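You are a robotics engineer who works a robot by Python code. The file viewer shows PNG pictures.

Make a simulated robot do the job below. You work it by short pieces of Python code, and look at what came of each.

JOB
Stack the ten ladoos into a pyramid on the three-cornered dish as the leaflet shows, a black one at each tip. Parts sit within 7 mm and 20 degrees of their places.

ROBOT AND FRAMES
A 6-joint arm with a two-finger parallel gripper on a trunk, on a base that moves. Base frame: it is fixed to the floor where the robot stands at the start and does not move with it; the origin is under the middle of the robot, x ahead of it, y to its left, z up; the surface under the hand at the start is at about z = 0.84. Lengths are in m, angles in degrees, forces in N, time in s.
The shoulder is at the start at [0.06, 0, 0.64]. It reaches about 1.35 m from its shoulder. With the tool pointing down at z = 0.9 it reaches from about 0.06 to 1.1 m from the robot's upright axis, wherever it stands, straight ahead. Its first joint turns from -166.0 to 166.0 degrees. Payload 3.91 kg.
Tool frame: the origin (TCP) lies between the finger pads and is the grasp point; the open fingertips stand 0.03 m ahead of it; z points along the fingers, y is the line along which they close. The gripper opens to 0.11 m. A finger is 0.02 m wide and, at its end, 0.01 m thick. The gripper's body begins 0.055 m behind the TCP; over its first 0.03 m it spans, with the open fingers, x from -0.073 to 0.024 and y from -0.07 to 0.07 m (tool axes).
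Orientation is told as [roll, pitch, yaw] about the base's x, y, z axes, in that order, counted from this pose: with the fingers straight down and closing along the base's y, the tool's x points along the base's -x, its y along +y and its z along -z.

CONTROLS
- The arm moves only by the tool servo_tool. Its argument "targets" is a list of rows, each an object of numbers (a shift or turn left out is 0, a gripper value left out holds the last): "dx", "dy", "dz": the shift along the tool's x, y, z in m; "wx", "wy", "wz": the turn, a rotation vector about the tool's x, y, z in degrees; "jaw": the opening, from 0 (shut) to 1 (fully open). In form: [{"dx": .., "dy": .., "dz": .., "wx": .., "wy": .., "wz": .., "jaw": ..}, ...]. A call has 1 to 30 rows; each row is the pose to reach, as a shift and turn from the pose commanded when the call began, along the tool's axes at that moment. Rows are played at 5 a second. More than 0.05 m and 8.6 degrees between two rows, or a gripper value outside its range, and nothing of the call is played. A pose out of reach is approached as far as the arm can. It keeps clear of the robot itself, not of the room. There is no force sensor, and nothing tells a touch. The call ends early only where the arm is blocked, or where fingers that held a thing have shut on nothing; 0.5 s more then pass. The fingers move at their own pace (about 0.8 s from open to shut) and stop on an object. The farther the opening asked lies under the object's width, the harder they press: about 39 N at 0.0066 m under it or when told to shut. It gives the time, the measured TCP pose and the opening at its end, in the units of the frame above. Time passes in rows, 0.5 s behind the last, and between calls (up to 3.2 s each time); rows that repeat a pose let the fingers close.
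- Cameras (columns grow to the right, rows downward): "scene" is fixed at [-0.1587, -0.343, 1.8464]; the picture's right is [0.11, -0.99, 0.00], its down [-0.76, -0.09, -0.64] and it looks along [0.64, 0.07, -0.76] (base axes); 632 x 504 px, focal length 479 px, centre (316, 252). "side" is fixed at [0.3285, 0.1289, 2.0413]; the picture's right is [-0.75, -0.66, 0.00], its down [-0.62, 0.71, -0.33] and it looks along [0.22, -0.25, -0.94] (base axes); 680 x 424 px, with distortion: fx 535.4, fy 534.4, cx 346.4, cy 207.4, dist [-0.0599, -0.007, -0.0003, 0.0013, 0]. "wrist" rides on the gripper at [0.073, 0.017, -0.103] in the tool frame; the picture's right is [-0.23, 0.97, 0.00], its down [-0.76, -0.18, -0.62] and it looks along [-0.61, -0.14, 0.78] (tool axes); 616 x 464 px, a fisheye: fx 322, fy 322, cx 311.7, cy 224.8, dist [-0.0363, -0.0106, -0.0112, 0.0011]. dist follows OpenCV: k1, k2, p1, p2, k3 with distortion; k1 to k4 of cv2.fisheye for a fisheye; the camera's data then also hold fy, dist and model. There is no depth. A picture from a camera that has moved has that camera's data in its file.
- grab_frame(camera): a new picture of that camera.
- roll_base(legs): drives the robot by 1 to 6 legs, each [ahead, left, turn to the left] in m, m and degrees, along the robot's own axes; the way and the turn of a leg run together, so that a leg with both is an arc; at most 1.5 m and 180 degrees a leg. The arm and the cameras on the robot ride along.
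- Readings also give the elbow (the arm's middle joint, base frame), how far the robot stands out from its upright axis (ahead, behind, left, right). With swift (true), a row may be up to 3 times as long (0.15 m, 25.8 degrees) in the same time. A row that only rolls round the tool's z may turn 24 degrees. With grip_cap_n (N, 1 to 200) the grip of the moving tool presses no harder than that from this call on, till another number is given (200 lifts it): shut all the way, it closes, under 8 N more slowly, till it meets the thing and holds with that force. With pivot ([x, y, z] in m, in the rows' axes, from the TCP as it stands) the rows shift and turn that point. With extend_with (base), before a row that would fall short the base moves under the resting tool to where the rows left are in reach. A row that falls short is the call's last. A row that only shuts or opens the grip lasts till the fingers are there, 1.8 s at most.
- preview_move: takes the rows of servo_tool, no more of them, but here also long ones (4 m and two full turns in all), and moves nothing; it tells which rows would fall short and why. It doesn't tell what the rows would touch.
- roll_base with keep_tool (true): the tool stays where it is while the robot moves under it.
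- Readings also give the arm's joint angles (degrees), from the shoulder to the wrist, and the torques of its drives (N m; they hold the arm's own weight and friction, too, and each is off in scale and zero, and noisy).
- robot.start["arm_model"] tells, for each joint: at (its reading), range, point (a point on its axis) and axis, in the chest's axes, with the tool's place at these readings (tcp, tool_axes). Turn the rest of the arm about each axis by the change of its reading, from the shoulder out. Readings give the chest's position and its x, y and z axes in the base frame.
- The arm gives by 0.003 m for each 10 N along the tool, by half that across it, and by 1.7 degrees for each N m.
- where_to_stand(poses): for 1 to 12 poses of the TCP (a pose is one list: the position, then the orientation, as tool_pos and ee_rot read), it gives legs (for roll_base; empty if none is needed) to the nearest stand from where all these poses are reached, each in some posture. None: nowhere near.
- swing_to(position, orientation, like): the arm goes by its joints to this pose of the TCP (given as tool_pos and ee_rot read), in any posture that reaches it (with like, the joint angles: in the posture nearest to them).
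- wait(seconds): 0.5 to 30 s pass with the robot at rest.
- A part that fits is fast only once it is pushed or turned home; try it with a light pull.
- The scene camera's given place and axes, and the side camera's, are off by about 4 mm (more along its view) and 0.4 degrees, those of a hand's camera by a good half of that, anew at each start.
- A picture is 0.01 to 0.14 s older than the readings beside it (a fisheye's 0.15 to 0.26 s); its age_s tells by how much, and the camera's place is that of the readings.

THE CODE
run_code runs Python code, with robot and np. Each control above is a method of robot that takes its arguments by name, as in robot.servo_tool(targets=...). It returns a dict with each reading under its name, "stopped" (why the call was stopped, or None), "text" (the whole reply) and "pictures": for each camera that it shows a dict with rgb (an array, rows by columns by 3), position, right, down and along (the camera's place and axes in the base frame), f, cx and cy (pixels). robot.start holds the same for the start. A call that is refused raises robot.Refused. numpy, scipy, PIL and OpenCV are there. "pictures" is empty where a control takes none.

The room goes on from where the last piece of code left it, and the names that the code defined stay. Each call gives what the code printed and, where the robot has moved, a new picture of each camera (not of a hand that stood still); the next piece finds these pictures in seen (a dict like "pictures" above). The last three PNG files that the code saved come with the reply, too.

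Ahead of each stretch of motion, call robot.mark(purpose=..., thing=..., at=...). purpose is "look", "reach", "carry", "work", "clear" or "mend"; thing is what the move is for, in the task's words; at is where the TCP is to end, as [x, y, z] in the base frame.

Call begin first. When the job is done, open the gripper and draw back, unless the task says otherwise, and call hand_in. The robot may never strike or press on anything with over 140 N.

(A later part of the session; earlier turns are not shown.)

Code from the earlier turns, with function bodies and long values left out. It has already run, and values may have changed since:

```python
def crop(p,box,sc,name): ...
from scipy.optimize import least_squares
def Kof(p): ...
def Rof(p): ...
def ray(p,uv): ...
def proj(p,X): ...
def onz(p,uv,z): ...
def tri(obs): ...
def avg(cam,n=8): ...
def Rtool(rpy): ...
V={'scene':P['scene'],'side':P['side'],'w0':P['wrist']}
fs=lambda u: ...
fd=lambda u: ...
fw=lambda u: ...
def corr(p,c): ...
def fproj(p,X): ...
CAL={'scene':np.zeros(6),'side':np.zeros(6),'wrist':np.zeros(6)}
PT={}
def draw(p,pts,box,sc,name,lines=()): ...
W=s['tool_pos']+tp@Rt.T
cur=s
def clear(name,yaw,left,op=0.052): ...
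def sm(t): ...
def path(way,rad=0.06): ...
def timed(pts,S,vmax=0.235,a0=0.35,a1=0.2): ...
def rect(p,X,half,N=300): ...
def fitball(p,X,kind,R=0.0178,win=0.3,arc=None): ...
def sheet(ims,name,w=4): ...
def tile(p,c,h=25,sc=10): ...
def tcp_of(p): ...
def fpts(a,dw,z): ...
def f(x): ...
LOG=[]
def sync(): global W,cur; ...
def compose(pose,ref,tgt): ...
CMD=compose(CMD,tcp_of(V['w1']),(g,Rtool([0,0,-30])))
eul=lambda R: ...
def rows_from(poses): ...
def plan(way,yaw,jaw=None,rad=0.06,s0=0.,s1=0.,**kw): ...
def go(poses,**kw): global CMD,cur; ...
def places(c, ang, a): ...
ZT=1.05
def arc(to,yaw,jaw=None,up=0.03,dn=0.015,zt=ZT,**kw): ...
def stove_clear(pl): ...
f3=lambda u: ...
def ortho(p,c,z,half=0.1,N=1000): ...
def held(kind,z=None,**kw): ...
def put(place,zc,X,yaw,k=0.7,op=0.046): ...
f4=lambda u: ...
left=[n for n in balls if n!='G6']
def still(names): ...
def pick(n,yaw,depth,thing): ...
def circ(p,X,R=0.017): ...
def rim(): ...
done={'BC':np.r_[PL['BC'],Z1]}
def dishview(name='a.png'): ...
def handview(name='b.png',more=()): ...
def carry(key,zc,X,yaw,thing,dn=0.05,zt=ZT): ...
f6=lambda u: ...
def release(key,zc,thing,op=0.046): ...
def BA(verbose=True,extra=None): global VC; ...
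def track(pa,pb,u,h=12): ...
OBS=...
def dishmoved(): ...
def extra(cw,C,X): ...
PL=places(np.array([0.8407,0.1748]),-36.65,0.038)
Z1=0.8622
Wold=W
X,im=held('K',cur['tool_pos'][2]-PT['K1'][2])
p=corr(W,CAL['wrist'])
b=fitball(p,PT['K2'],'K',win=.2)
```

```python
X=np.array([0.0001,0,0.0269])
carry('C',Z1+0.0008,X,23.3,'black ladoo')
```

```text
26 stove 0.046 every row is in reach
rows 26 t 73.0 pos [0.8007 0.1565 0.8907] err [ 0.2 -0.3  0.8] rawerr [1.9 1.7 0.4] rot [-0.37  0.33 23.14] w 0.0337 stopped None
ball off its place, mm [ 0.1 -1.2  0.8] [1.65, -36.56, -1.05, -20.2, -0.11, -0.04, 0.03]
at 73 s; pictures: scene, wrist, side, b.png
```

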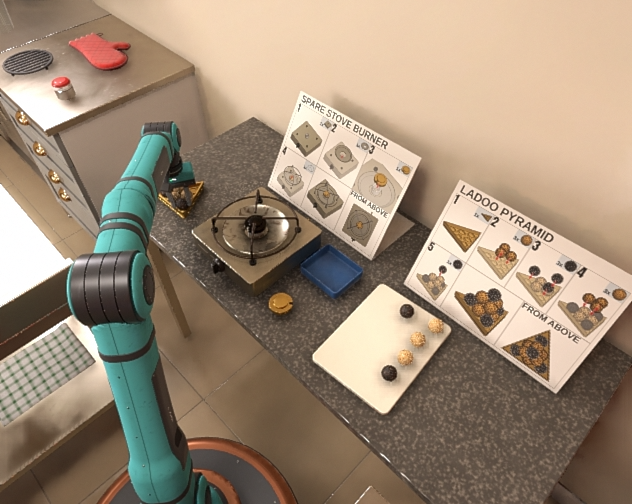

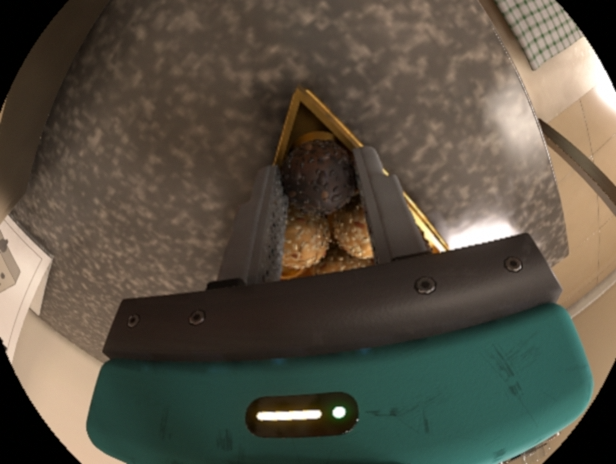

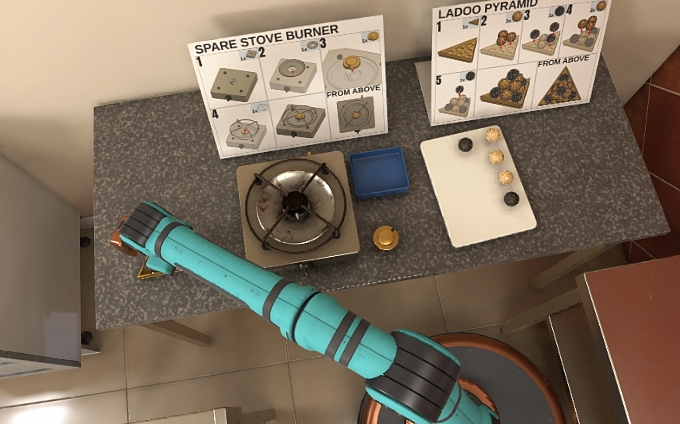

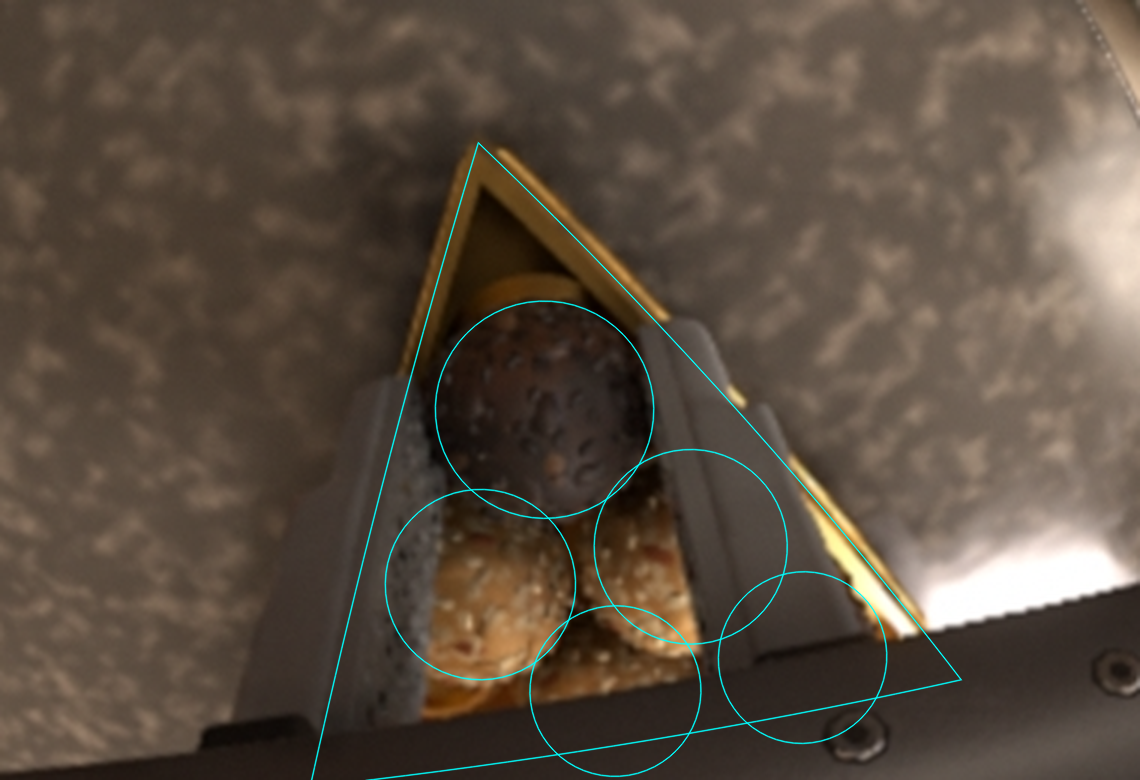

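```python
def pick(n,yaw,depth,thing,up=0.035):
    assert still([n])[n]<1.5
    g=np.r_[PT[n][:2],PT[n][2]+0.03-depth]; pl=arc(g,yaw,dn=0.05,up=up,a1=0.16); pl.append((g,[0,0,yaw],None)); pl.append((g,[0,0,yaw],0.0))
    if len(pl)>30:
        pl=arc(g,yaw,dn=0.045,up=up,a1=0.2,vmax=0.245); pl.append((g,[0,0,yaw],None)); pl.append((g,[0,0,yaw],0.0))
    pv=robot.preview_move(targets=rows_from(pl))['text']; print(len(pl),'stove',stove_clear(pl),'neighbours',round(clear(n,yaw,left,0.046),3),pv); assert stove_clear(pl)>0.03 and pv.startswith('every')
    robot.mark(purpose='reach',thing=thing,at=g.tolist()); go(pl); left.remove(n)
    z=(cur['tool_pos'][2]+cur['raw'][0][2]-0.001)/2
    X,im=held(n[0],z-PT[n][2]); print('by map',(Rtool(cur['ee_rot']).T@(PT[n]-cur['tool_pos'])*1e3).round(1)); sheet([im],'c.png',1); X[1]=0; return X
release('C',Z1,'black ladoo')
X=pick('K4',-25,0.0048,'black ladoo'); dishview(); dishmoved()
```

```text
rows 1 t 73.6 pos [0.8015 0.1548 0.8901] err [ 1.  -2.   0.2] rawerr [ 2.  -2.6  1.7] rot [ 0.05  0.1  23.27] w 0.046 stopped None
moved on the mat, mm {'K4': 0.2}
29 stove 0.045 neighbours 0.025 every row is in reach
rows 29 t 81.7 pos [ 0.3335 -0.4501  0.8928] err [ 1.6 -0.4  0.2] rawerr [1.6 0.9 0.9] rot [  0.24  -0.05 -25.06] w 0.0338 stopped None
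held: by size [ 4.6  0.4 22.2] by height [ 2.9  0.  25.3] n 0.75
by map [ 1.7 -0.4 25.4]
dish corners moved, mm [array([ 0.  , -0.02], dtype=float32), array([-0.13,  0.03], dtype=float32), array([0.96, 0.44], dtype=float32)]
at 82 s; pictures: scene, wrist, side, b.png, c.png, a.png
```

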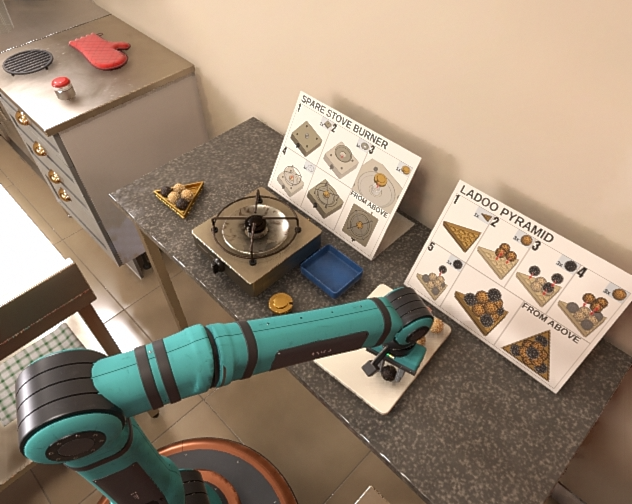

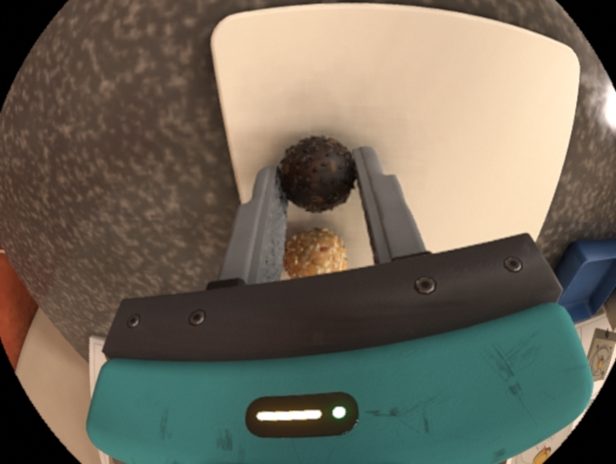

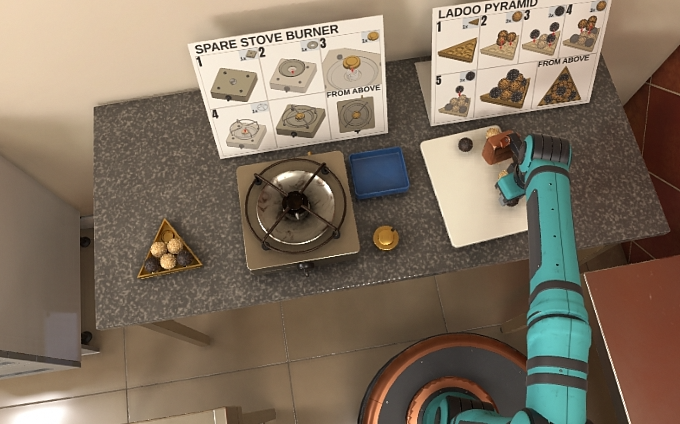

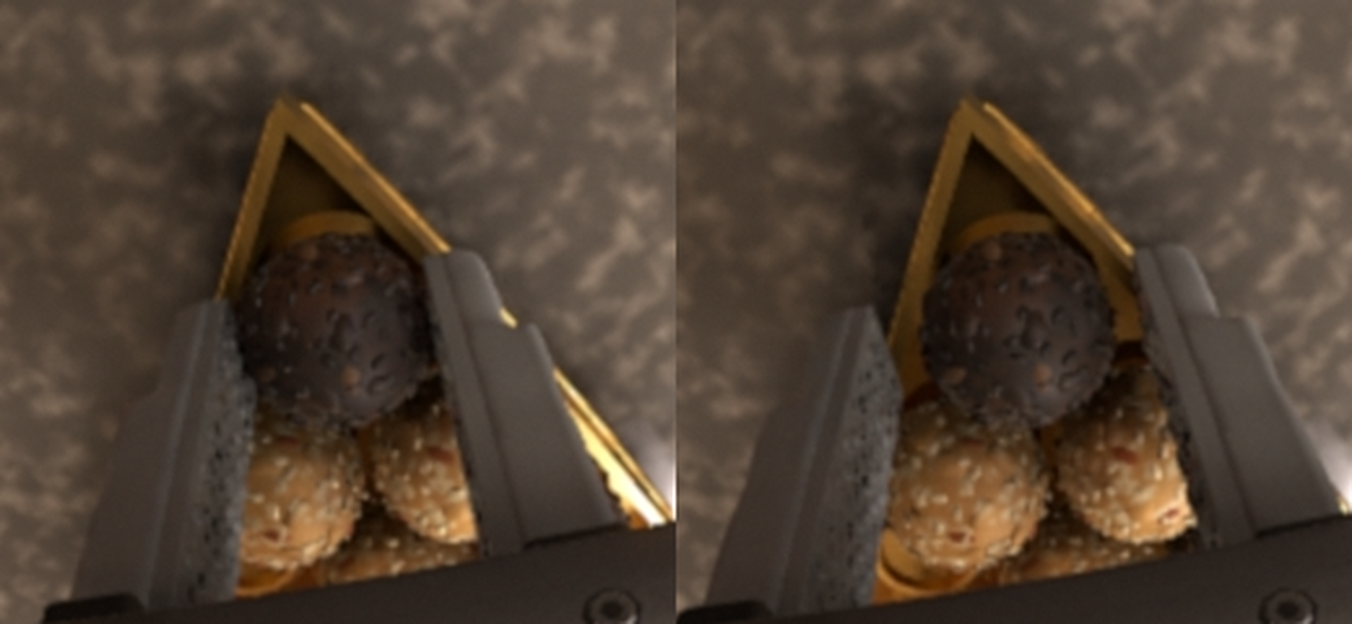

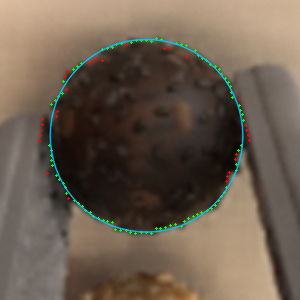

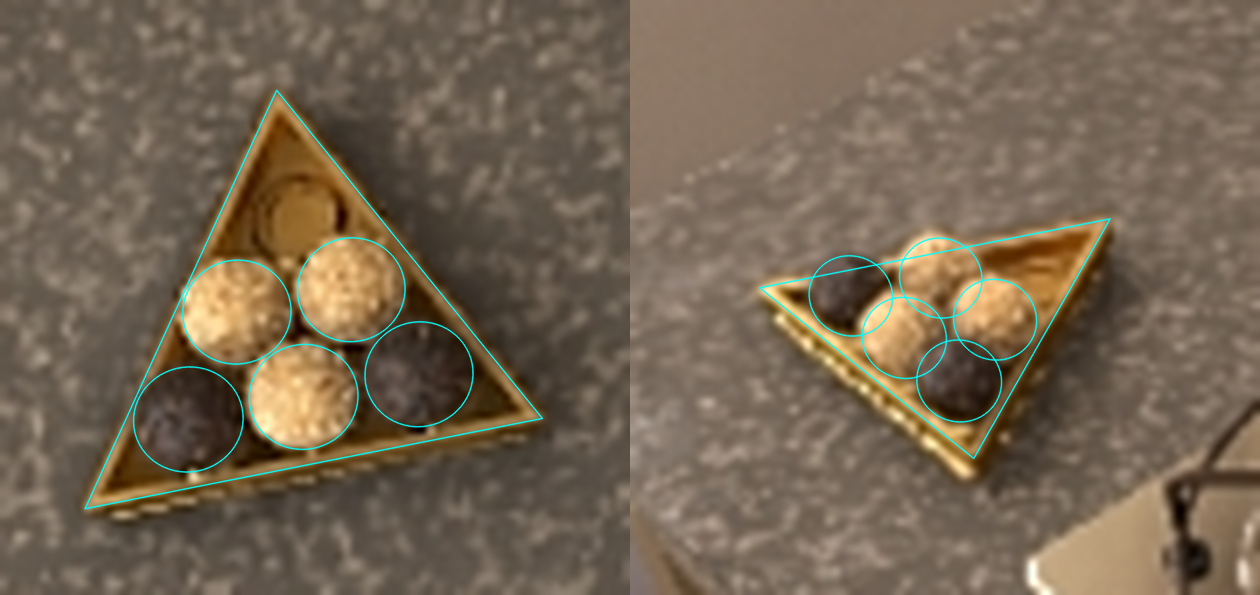

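```python
BIAS=np.array([0.0005,-0.0001,0.]); X=np.array([0.0026,0,0.0253])
carry('A',Z1+0.0018,X,-36.6,'black ladoo')
```

```text
30 stove 0.049 every row is in reach
rows 30 t 88.9 pos [0.8786 0.1482 0.8894] err [1.1 1.  0.1] rawerr [1.  0.9 1.8] rot [ -0.02  -0.24 -36.79] w 0.0338 stopped None
ball off its place, mm [0.7 1.1 0.1] [1.24, -43.04, -1.08, -20.19, -0.14, 0.02, 0.01]
at 89 s; pictures: scene, wrist, side, b.png
```

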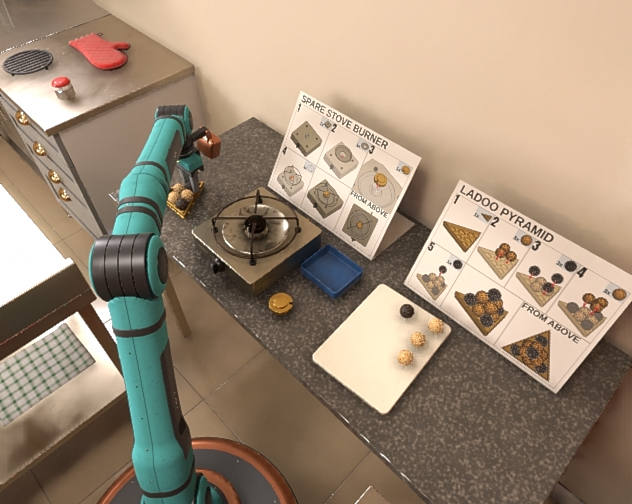

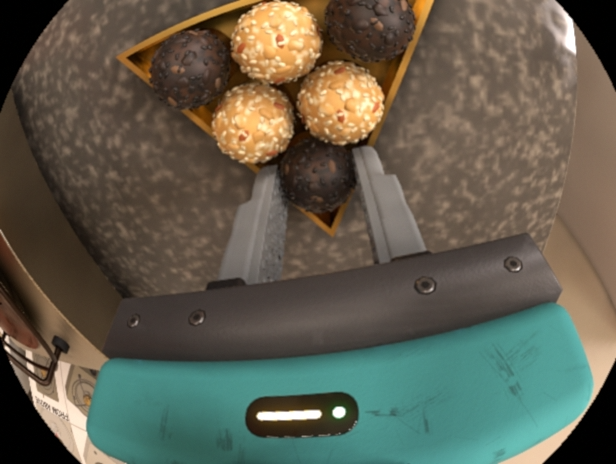

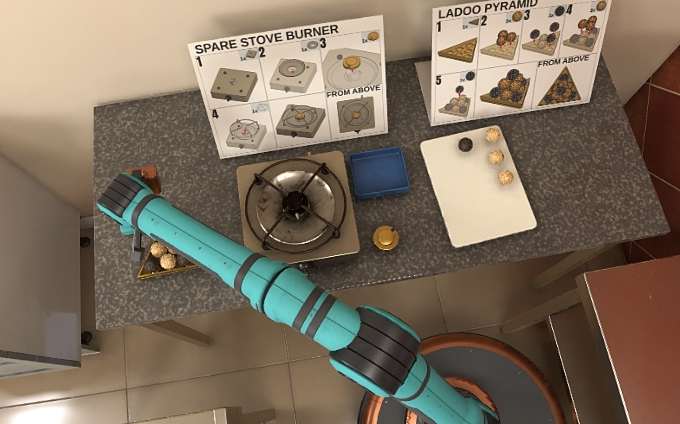

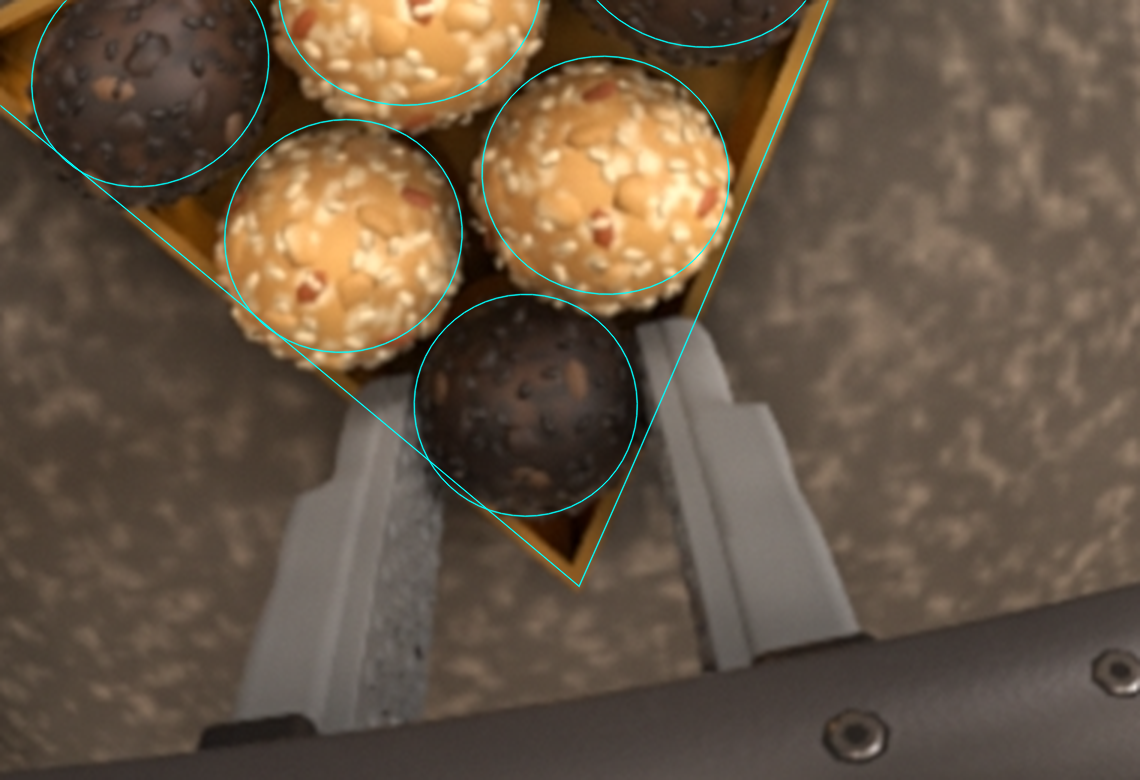

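```python
release('A',Z1,'black ladoo'); WA=W
X=pick('G3',-25,0.006,'golden ladoo'); dishview(); dishmoved()
WB=[l[2] for l in LOG if abs(l[1]['clock']-59.5)<.05][0]
crop(np.vstack([WA['rgb'][0:250,100:460],WB['rgb'][0:250,100:460]]),(0,0,360,500),3,'b.png')
```

```text
rows 1 t 89.5 pos [0.8784 0.1471 0.8899] err [ 0.9 -0.   0.6] rawerr [0.9 1.1 0.6] rot [ -0.09  -0.18 -36.71] w 0.0457 stopped None
moved on the mat, mm {'G3': 1.1}
29 stove 0.05 neighbours 0.031 every row is in reach
rows 29 t 97.0 pos [ 0.3729 -0.485   0.8917] err [-0.8 -0.3  0.3] rawerr [ 0.3 -1.   1.1] rot [ -0.02   0.14 -25.14] w 0.0337 stopped None
held: by size [ 3.2  0.5 22.3] by height [ 2.1  0.3 24.2] n 0.67
by map [-0.7  0.6 24.3]
dish corners moved, mm [array([-0.08, -0.07], dtype=float32), array([-0.13,  0.05], dtype=float32), array([1.03, 0.56], dtype=float32)]
at 97 s; pictures: scene, wrist, side, c.png, a.png, b.png
```

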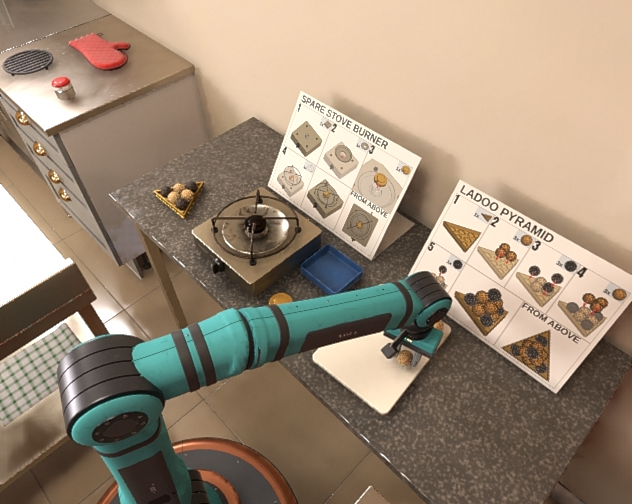

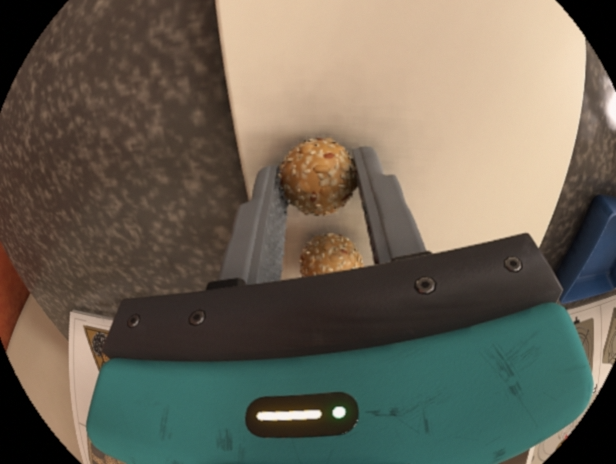

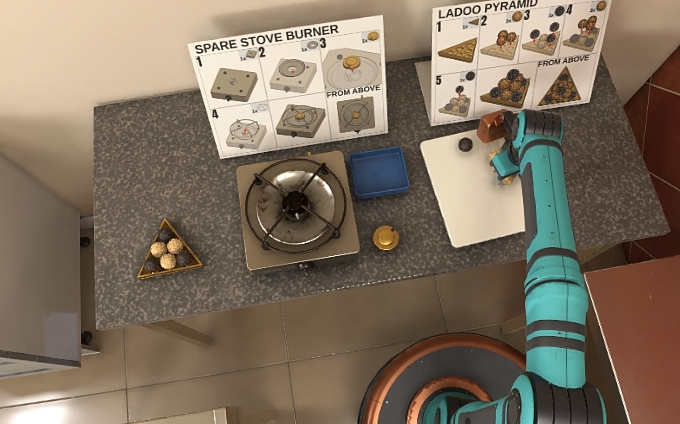

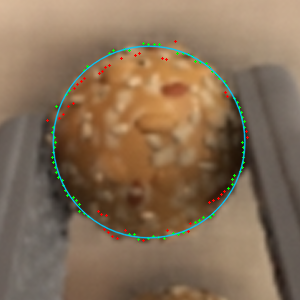

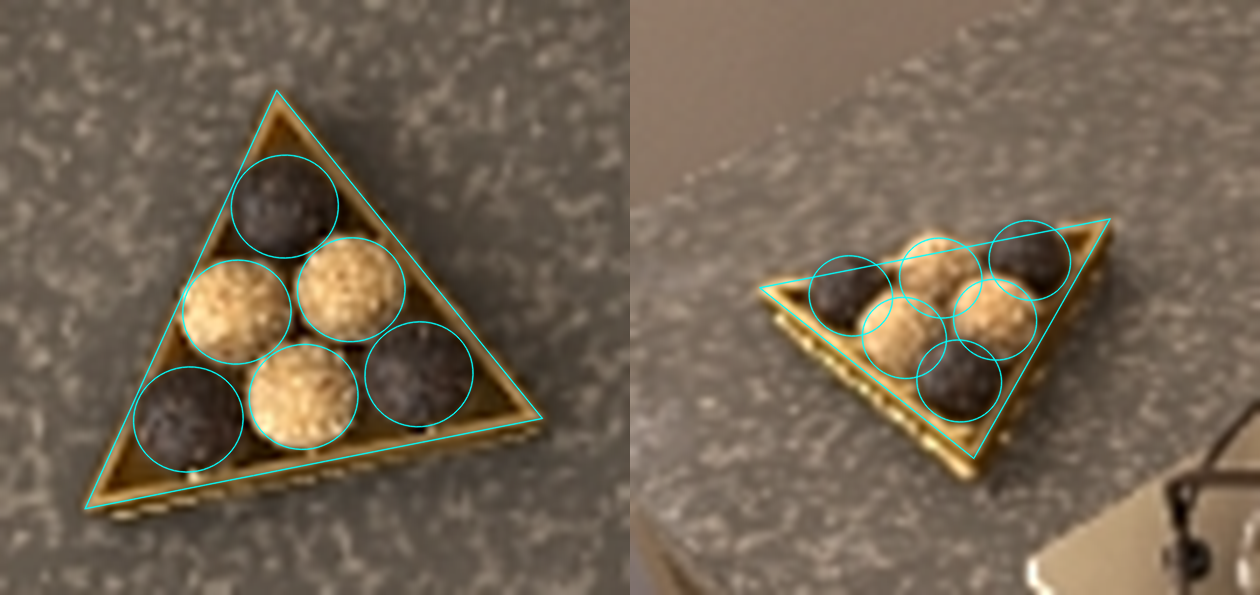

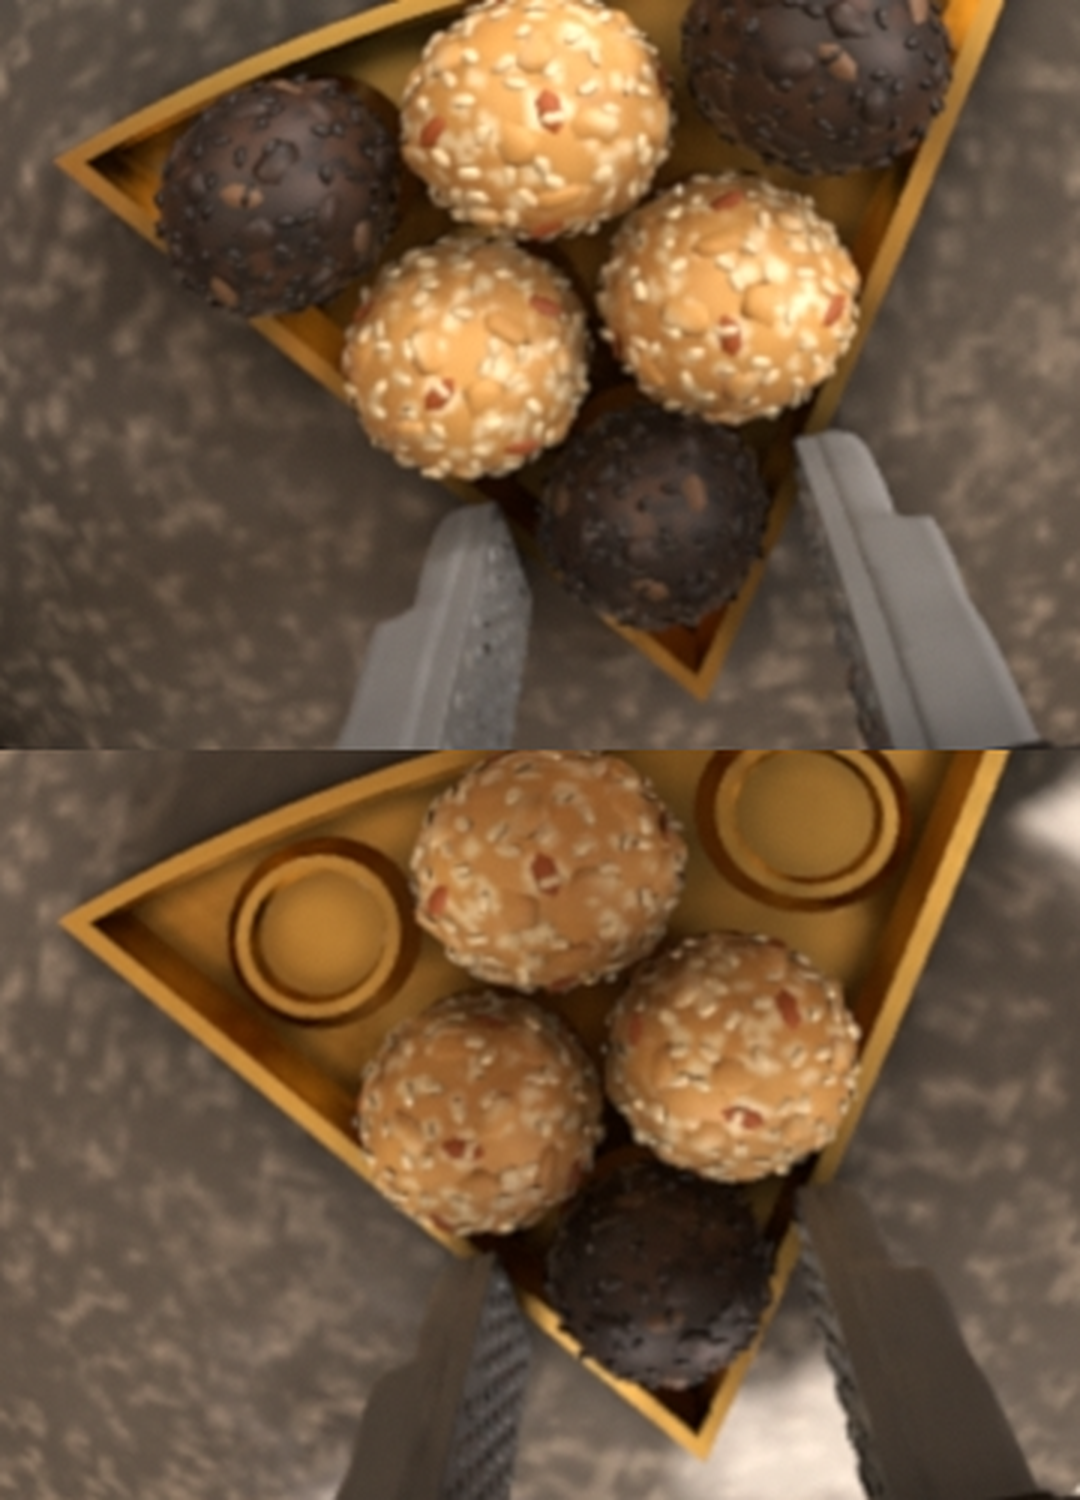

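```python
V['wA']=WA; V['wB']=WB; fa=lambda u:np.array(u)/3+(100,0)
OBS+=[('wA','C',fa((53,160)),.5),('wA','A',fa((705,703)),.5),('wB','A',fa((60,170)),.5),('wB','B',fa((705,714)),.5)]
for n,u in {'pC':(280,195),'pBC':(537,114),'pCA':(467,358),'pAB':(728,298),'pA':(652,517),'pB':(817,52)}.items(): OBS.append(('wA',n,fa(u),1.))
for n,u in {'pCA':(549,116),'pAB':(480,364),'pBC':(734,306),'pB':(660,525)}.items(): OBS.append(('wB',n,fa(u),1.))
for n,u in {'pA':(285,206),'pB':(188,419),'pC':(419,375),'pAB':(236,312),'pCA':(351,289)}.items(): OBS.append(('side',n,np.array(u)/7+(125,205),.4))
BA(True,extra)
for n in ['A','B','C']: print(n,PT[n])
for k in ['A','B','C','AB','BC','CA']: print(k,PT['p'+k],((PT['p'+k][:2]-PL[k])*1e3).round(1))
print(CAL['wrist'],PT['G2'])
def pocket(a,b,c,D=0.034):
    return least_squares(lambda x:[np.linalg.norm(x-q)-D for q in (a,b,c)],(a+b+c)/3+[0,0,.025],x_scale=1e-3).x
for k,t in {'A2':('pA','pAB','pCA'),'B2':('pB','pAB','pBC'),'C2':('pC','pCA','pBC')}.items(): print(k,pocket(*[PT[q] for q in t]),PL[k])
```

```text
scene rms 0.3 
side rms 0.21 
w0 rms 0.15 [0.47 0.05 0.12]
w1 rms 0.15 [0.1  0.23 0.04]
w2 rms 0.03 [-0.12 -0.25 -0.1 ]
w3 rms 0.22 [-0.49  0.57  0.03]
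w4 rms 0.88 [ 0.34  0.37 -0.08]
w6 rms 0.47 [ 0.79 -1.51 -0.97]
w7 rms 0.18 [ 0.37 -0.6  -0.35]
w8 rms 0.15 [-0.26 -0.14  0.13]
wA rms 0.29 [-0.5   0.35  0.26]
wB rms 0.35 [-0.46  0.37  1.05]
A [0.9112 0.1226 0.8568]
B [0.8515 0.2613 0.8569]
C [0.7614 0.14   0.8568]
A [0.8766 0.1478 0.8607] [ 0.7 -0.8]
B [0.8457 0.2172 0.8623] [-0.1 -1.1]
C [0.8012 0.1564 0.8614] [ 0.8 -1. ]
AB [0.8607 0.1825 0.863 ] [-0.1 -1. ]
BC [0.8237 0.1864 0.8628] [ 0.6 -1.5]
CA [0.8381 0.1523 0.8631] [-0.  -0.7]
[-0.003  -0.0005 -0.0002  0.0012 -0.0029  0.0016] [ 0.4229 -0.5143  0.8673]
A2 [0.86   0.1596 0.888 ] [0.8583 0.1617]
B2 [0.8433 0.1961 0.8888] [0.8432 0.1966]
C2 [0.8196 0.1648 0.8887] [0.8206 0.1661]
at 97 s; pictures: none, as the robot has not moved
```

```python
PL=places(np.array([0.8411,0.1742]),-36.65,0.038); Z2=0.8885
for k in done: done[k]=np.r_[PL[k],Z1+0.0003]
BIAS=np.array([0.0006,0.,0.]); X=np.array([0.0015,0,0.0243])
def carry(key,zc,X,yaw,thing,dn=0.045,zt=ZT):
    t=np.r_[PL[key],zc]-Rtool([0,0,yaw])@X; pl=arc(t-BIAS,yaw,up=0.04,dn=dn,a1=0.1,zt=zt)
    if len(pl)>30: pl=arc(t-BIAS,yaw,up=0.035,dn=dn,a1=0.11,zt=zt,vmax=0.245)
    pv=robot.preview_move(targets=rows_from(pl))['text']; print(len(pl),'stove',stove_clear(pl),pv); assert stove_clear(pl)>0.03 and pv.startswith('every')
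    robot.mark(purpose='carry',thing=thing,at=t.tolist()); go(pl)
    print('ball off its place, mm',((cur['tool_pos']+Rtool(cur['ee_rot'])@X-np.r_[PL[key],zc])*1e3).round(1),cur['joint torques']); handview(more=[np.r_[PL[key],zc]])
carry('B2',Z2+0.0003,X,-25,'golden ladoo')
```

```text
30 stove 0.05 every row is in reach
rows 30 t 103.3 pos [0.8445 0.1974 0.9146] err [0.1 2.  1.5] rawerr [0.9 2.6 3.6] rot [  0.    -0.17 -25.14] w 0.0337 stopped None
ball off its place, mm [-0.4  2.   1.5] [-0.61, -38.79, -1.28, -18.29, 0.04, -0.14, 0.09]
at 103 s; pictures: scene, wrist, side, b.png
```

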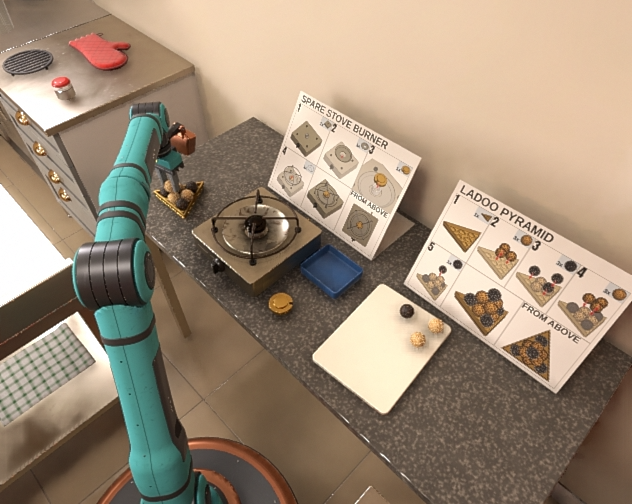

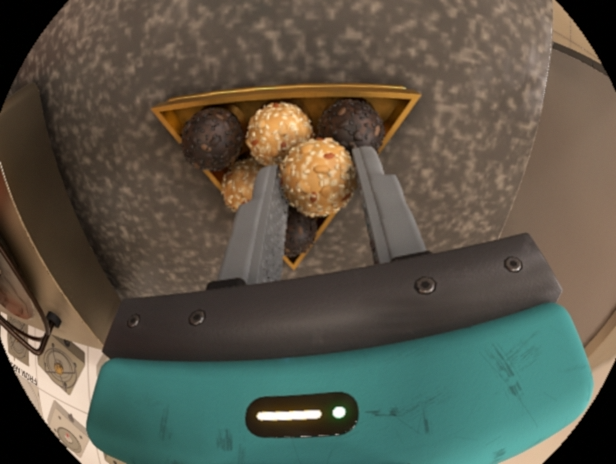

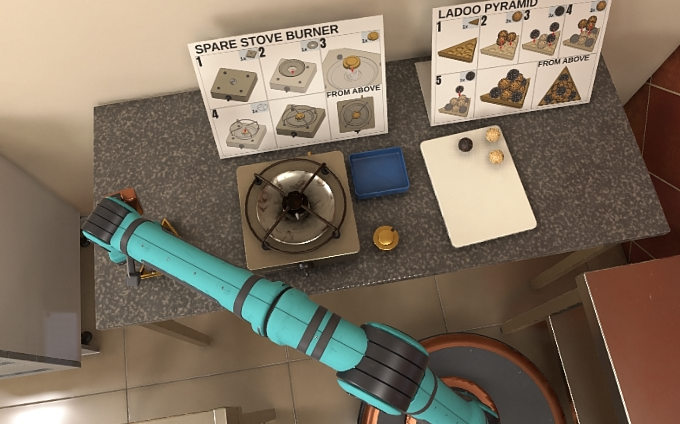

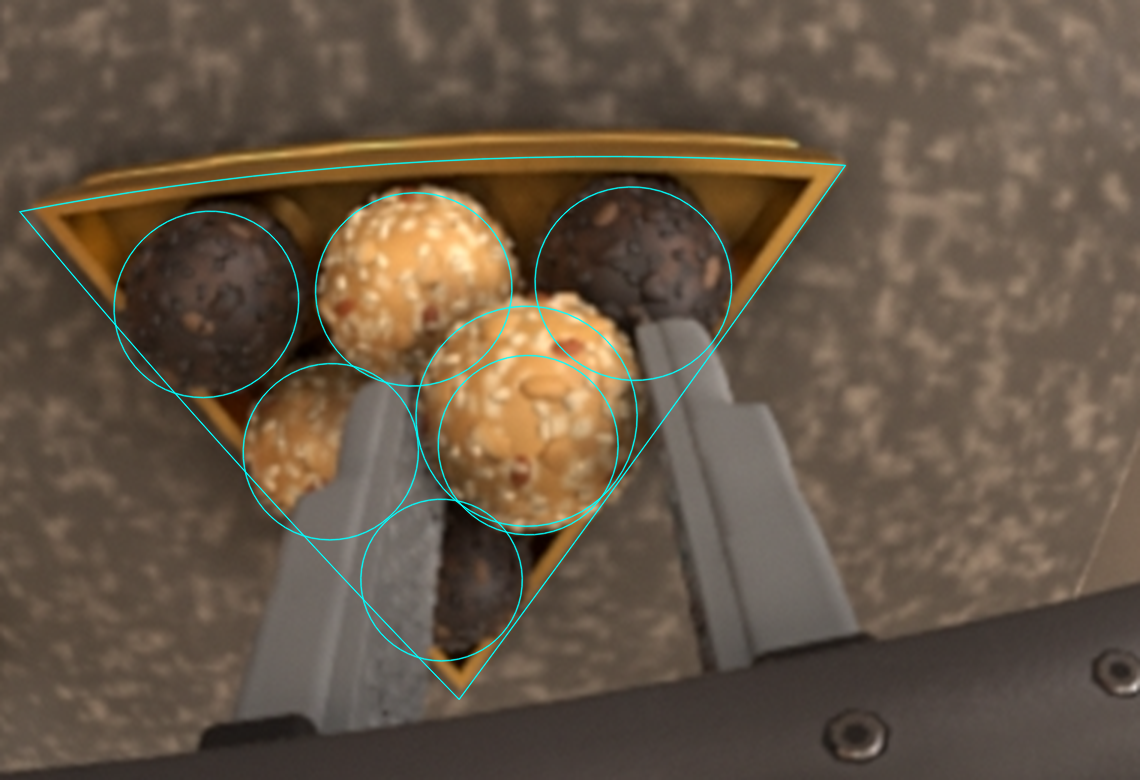

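```python
Z2=0.890
release('B2',Z2,'golden ladoo')
X=pick('G2',-36.6,0.006,'golden ladoo'); dishview(); dishmoved()
```

```text
rows 1 t 104.4 pos [0.8435 0.1966 0.9139] err [-0.9  1.3  0.8] rawerr [1.1 2.8 1.8] rot [ -0.19  -0.18 -25.14] w 0.0456 stopped None
moved on the mat, mm {'G2': 0.6}
29 stove 0.05 neighbours 0.029 every row is in reach
rows 29 t 112.4 pos [ 0.4243 -0.5154  0.8911] err [ 1.4 -1.1 -0.2] rawerr [ 2.6 -0.5  2.4] rot [ -0.23  -0.11 -36.58] w 0.0337 stopped None
held: by size [ 2.7  0.5 23.4] by height [ 2.   0.3 24.6] n 0.65
by map [ 1.8  0.1 23.8]
dish corners moved, mm [array([-0.02, -0.1 ], dtype=float32), array([-0.1 ,  0.13], dtype=float32), array([0.65, 0.29], dtype=float32)]
at 112 s; pictures: scene, wrist, side, b.png, c.png, a.png
```

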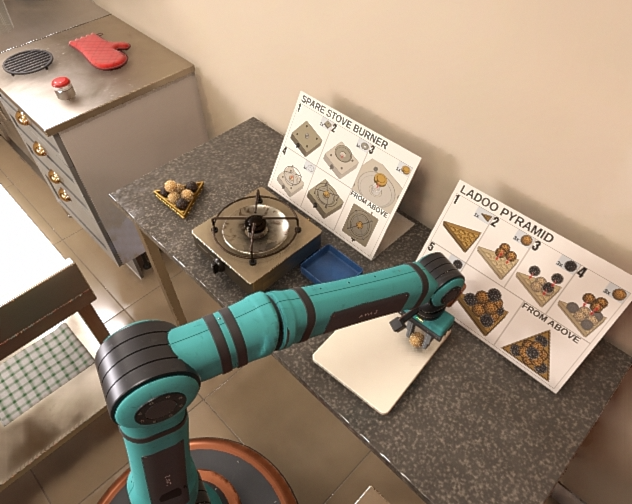

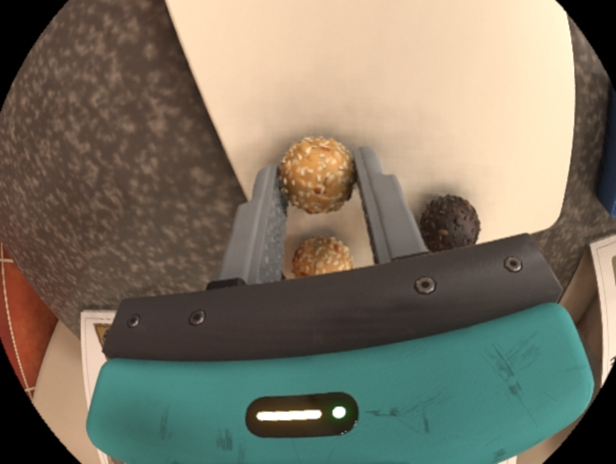

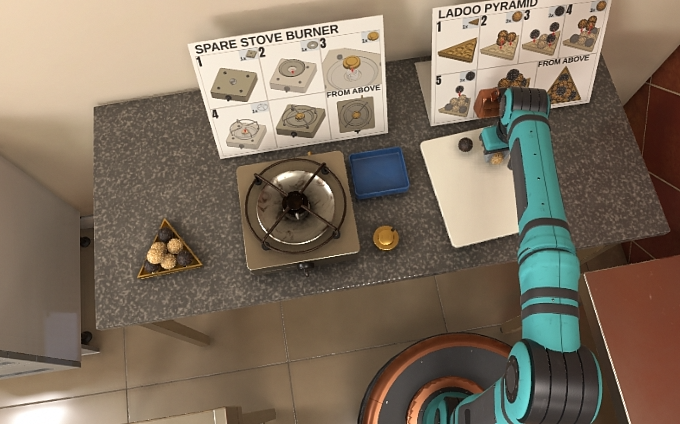

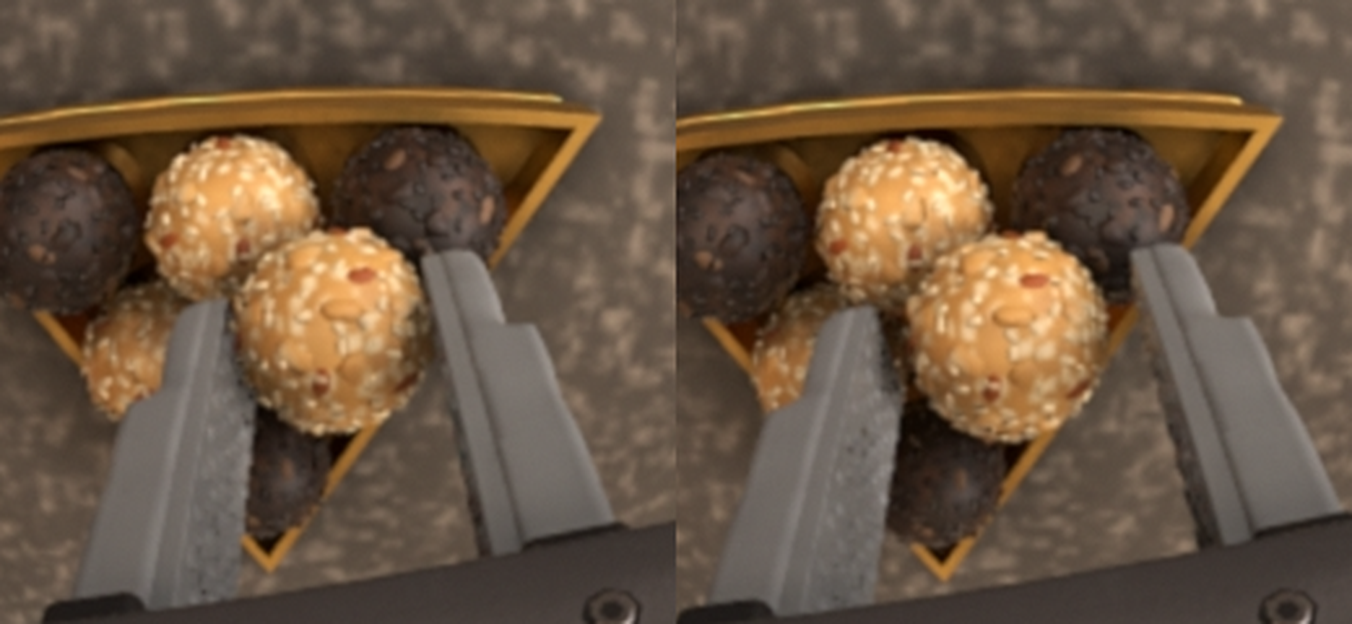

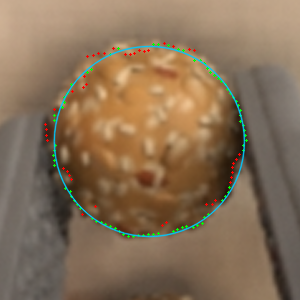

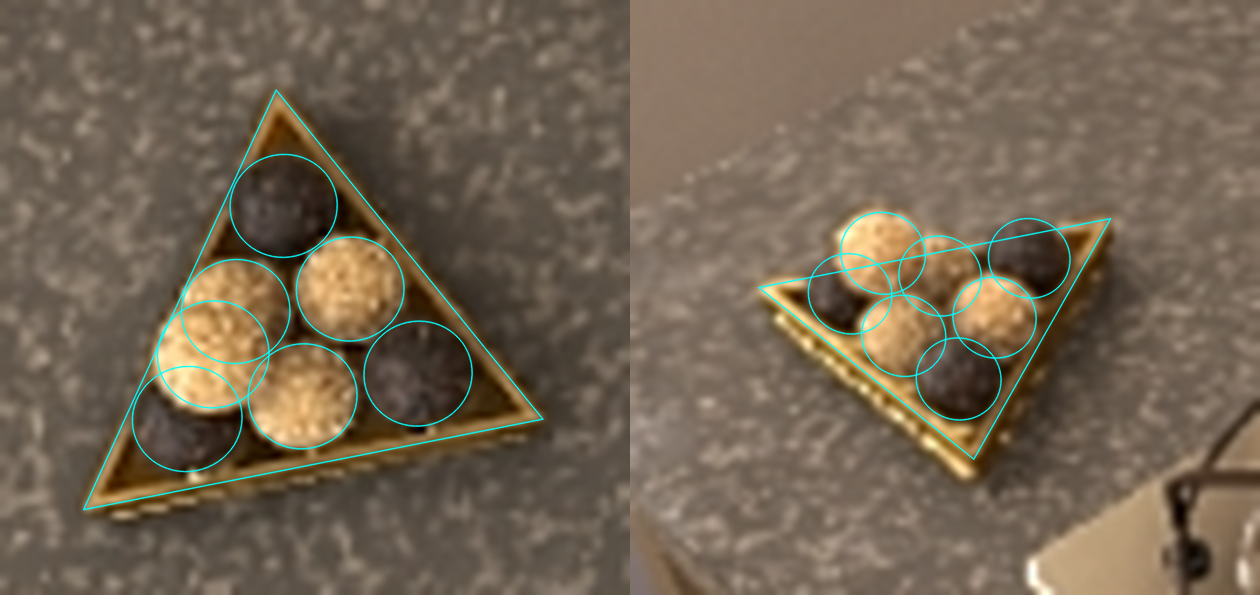

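```python
X=np.array([0.0019,0,0.0246]); BIAS=np.array([0.0005,0.0002,0.])
carry('A2',Z2,X,-45,'golden ladoo',dn=0.05)
```

```text
29 stove 0.05 every row is in reach
rows 29 t 119.1 pos [0.8596 0.1616 0.9148] err [0.  2.  0.2] rawerr [1.2 1.3 2.1] rot [ -0.1   -0.14 -45.26] w 0.0337 stopped None
ball off its place, mm [-0.5  1.8  0.2] [1.67, -41.23, -0.89, -19.56, -0.22, -0.14, 0.0]
at 119 s; pictures: scene, wrist, side, b.png
```

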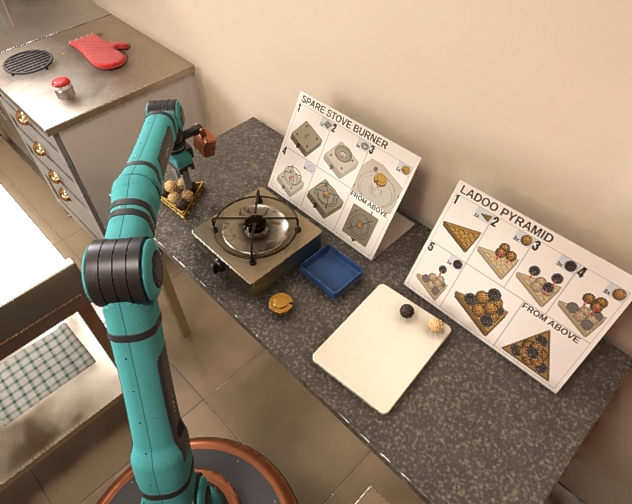

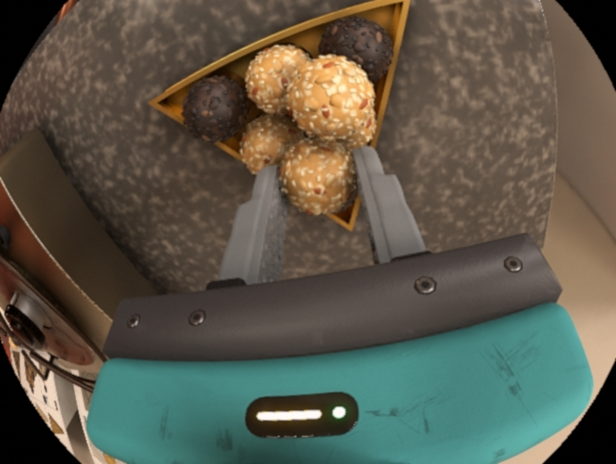

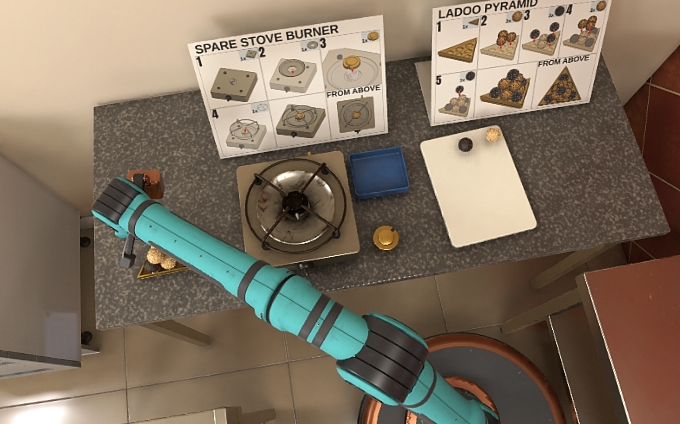

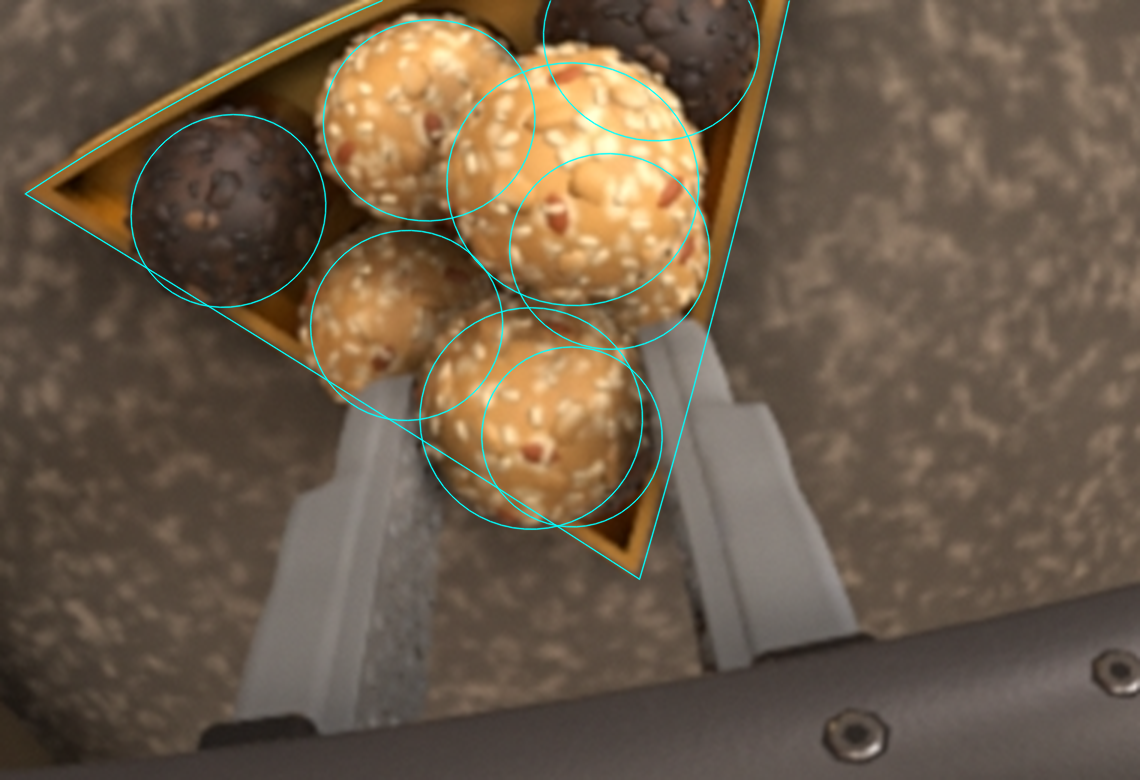

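```python
release('A2',Z2,'golden ladoo'); WA2=W
X=pick('G1',-15,0.006,'golden ladoo'); dishview(); dishmoved()
```

```text
rows 1 t 119.7 pos [0.8611 0.1587 0.9162] err [ 1.6 -0.9  1.6] rawerr [ 1.4 -0.4  1.5] rot [ -0.24  -0.1  -45.26] w 0.0458 stopped None
moved on the mat, mm {'G1': 0.2}
29 stove 0.049 neighbours 0.022 every row is in reach
rows 29 t 127.1 pos [ 0.4633 -0.5578  0.8942] err [-0.8 -0.7  2.8] rawerr [ 0.9 -2.9  3.1] rot [ -0.02  -0.04 -15.18] w 0.0337 stopped None
held: by size [ 3.   0.2 25.2] by height [ 2.3  0.  26.5] n 0.7
by map [-0.6  0.9 26.8]
dish corners moved, mm [array([-0.07, -0.11], dtype=float32), array([-0.12,  0.1 ], dtype=float32), array([0.65, 0.28], dtype=float32)]
at 127 s; pictures: scene, wrist, side, b.png, c.png, a.png
```

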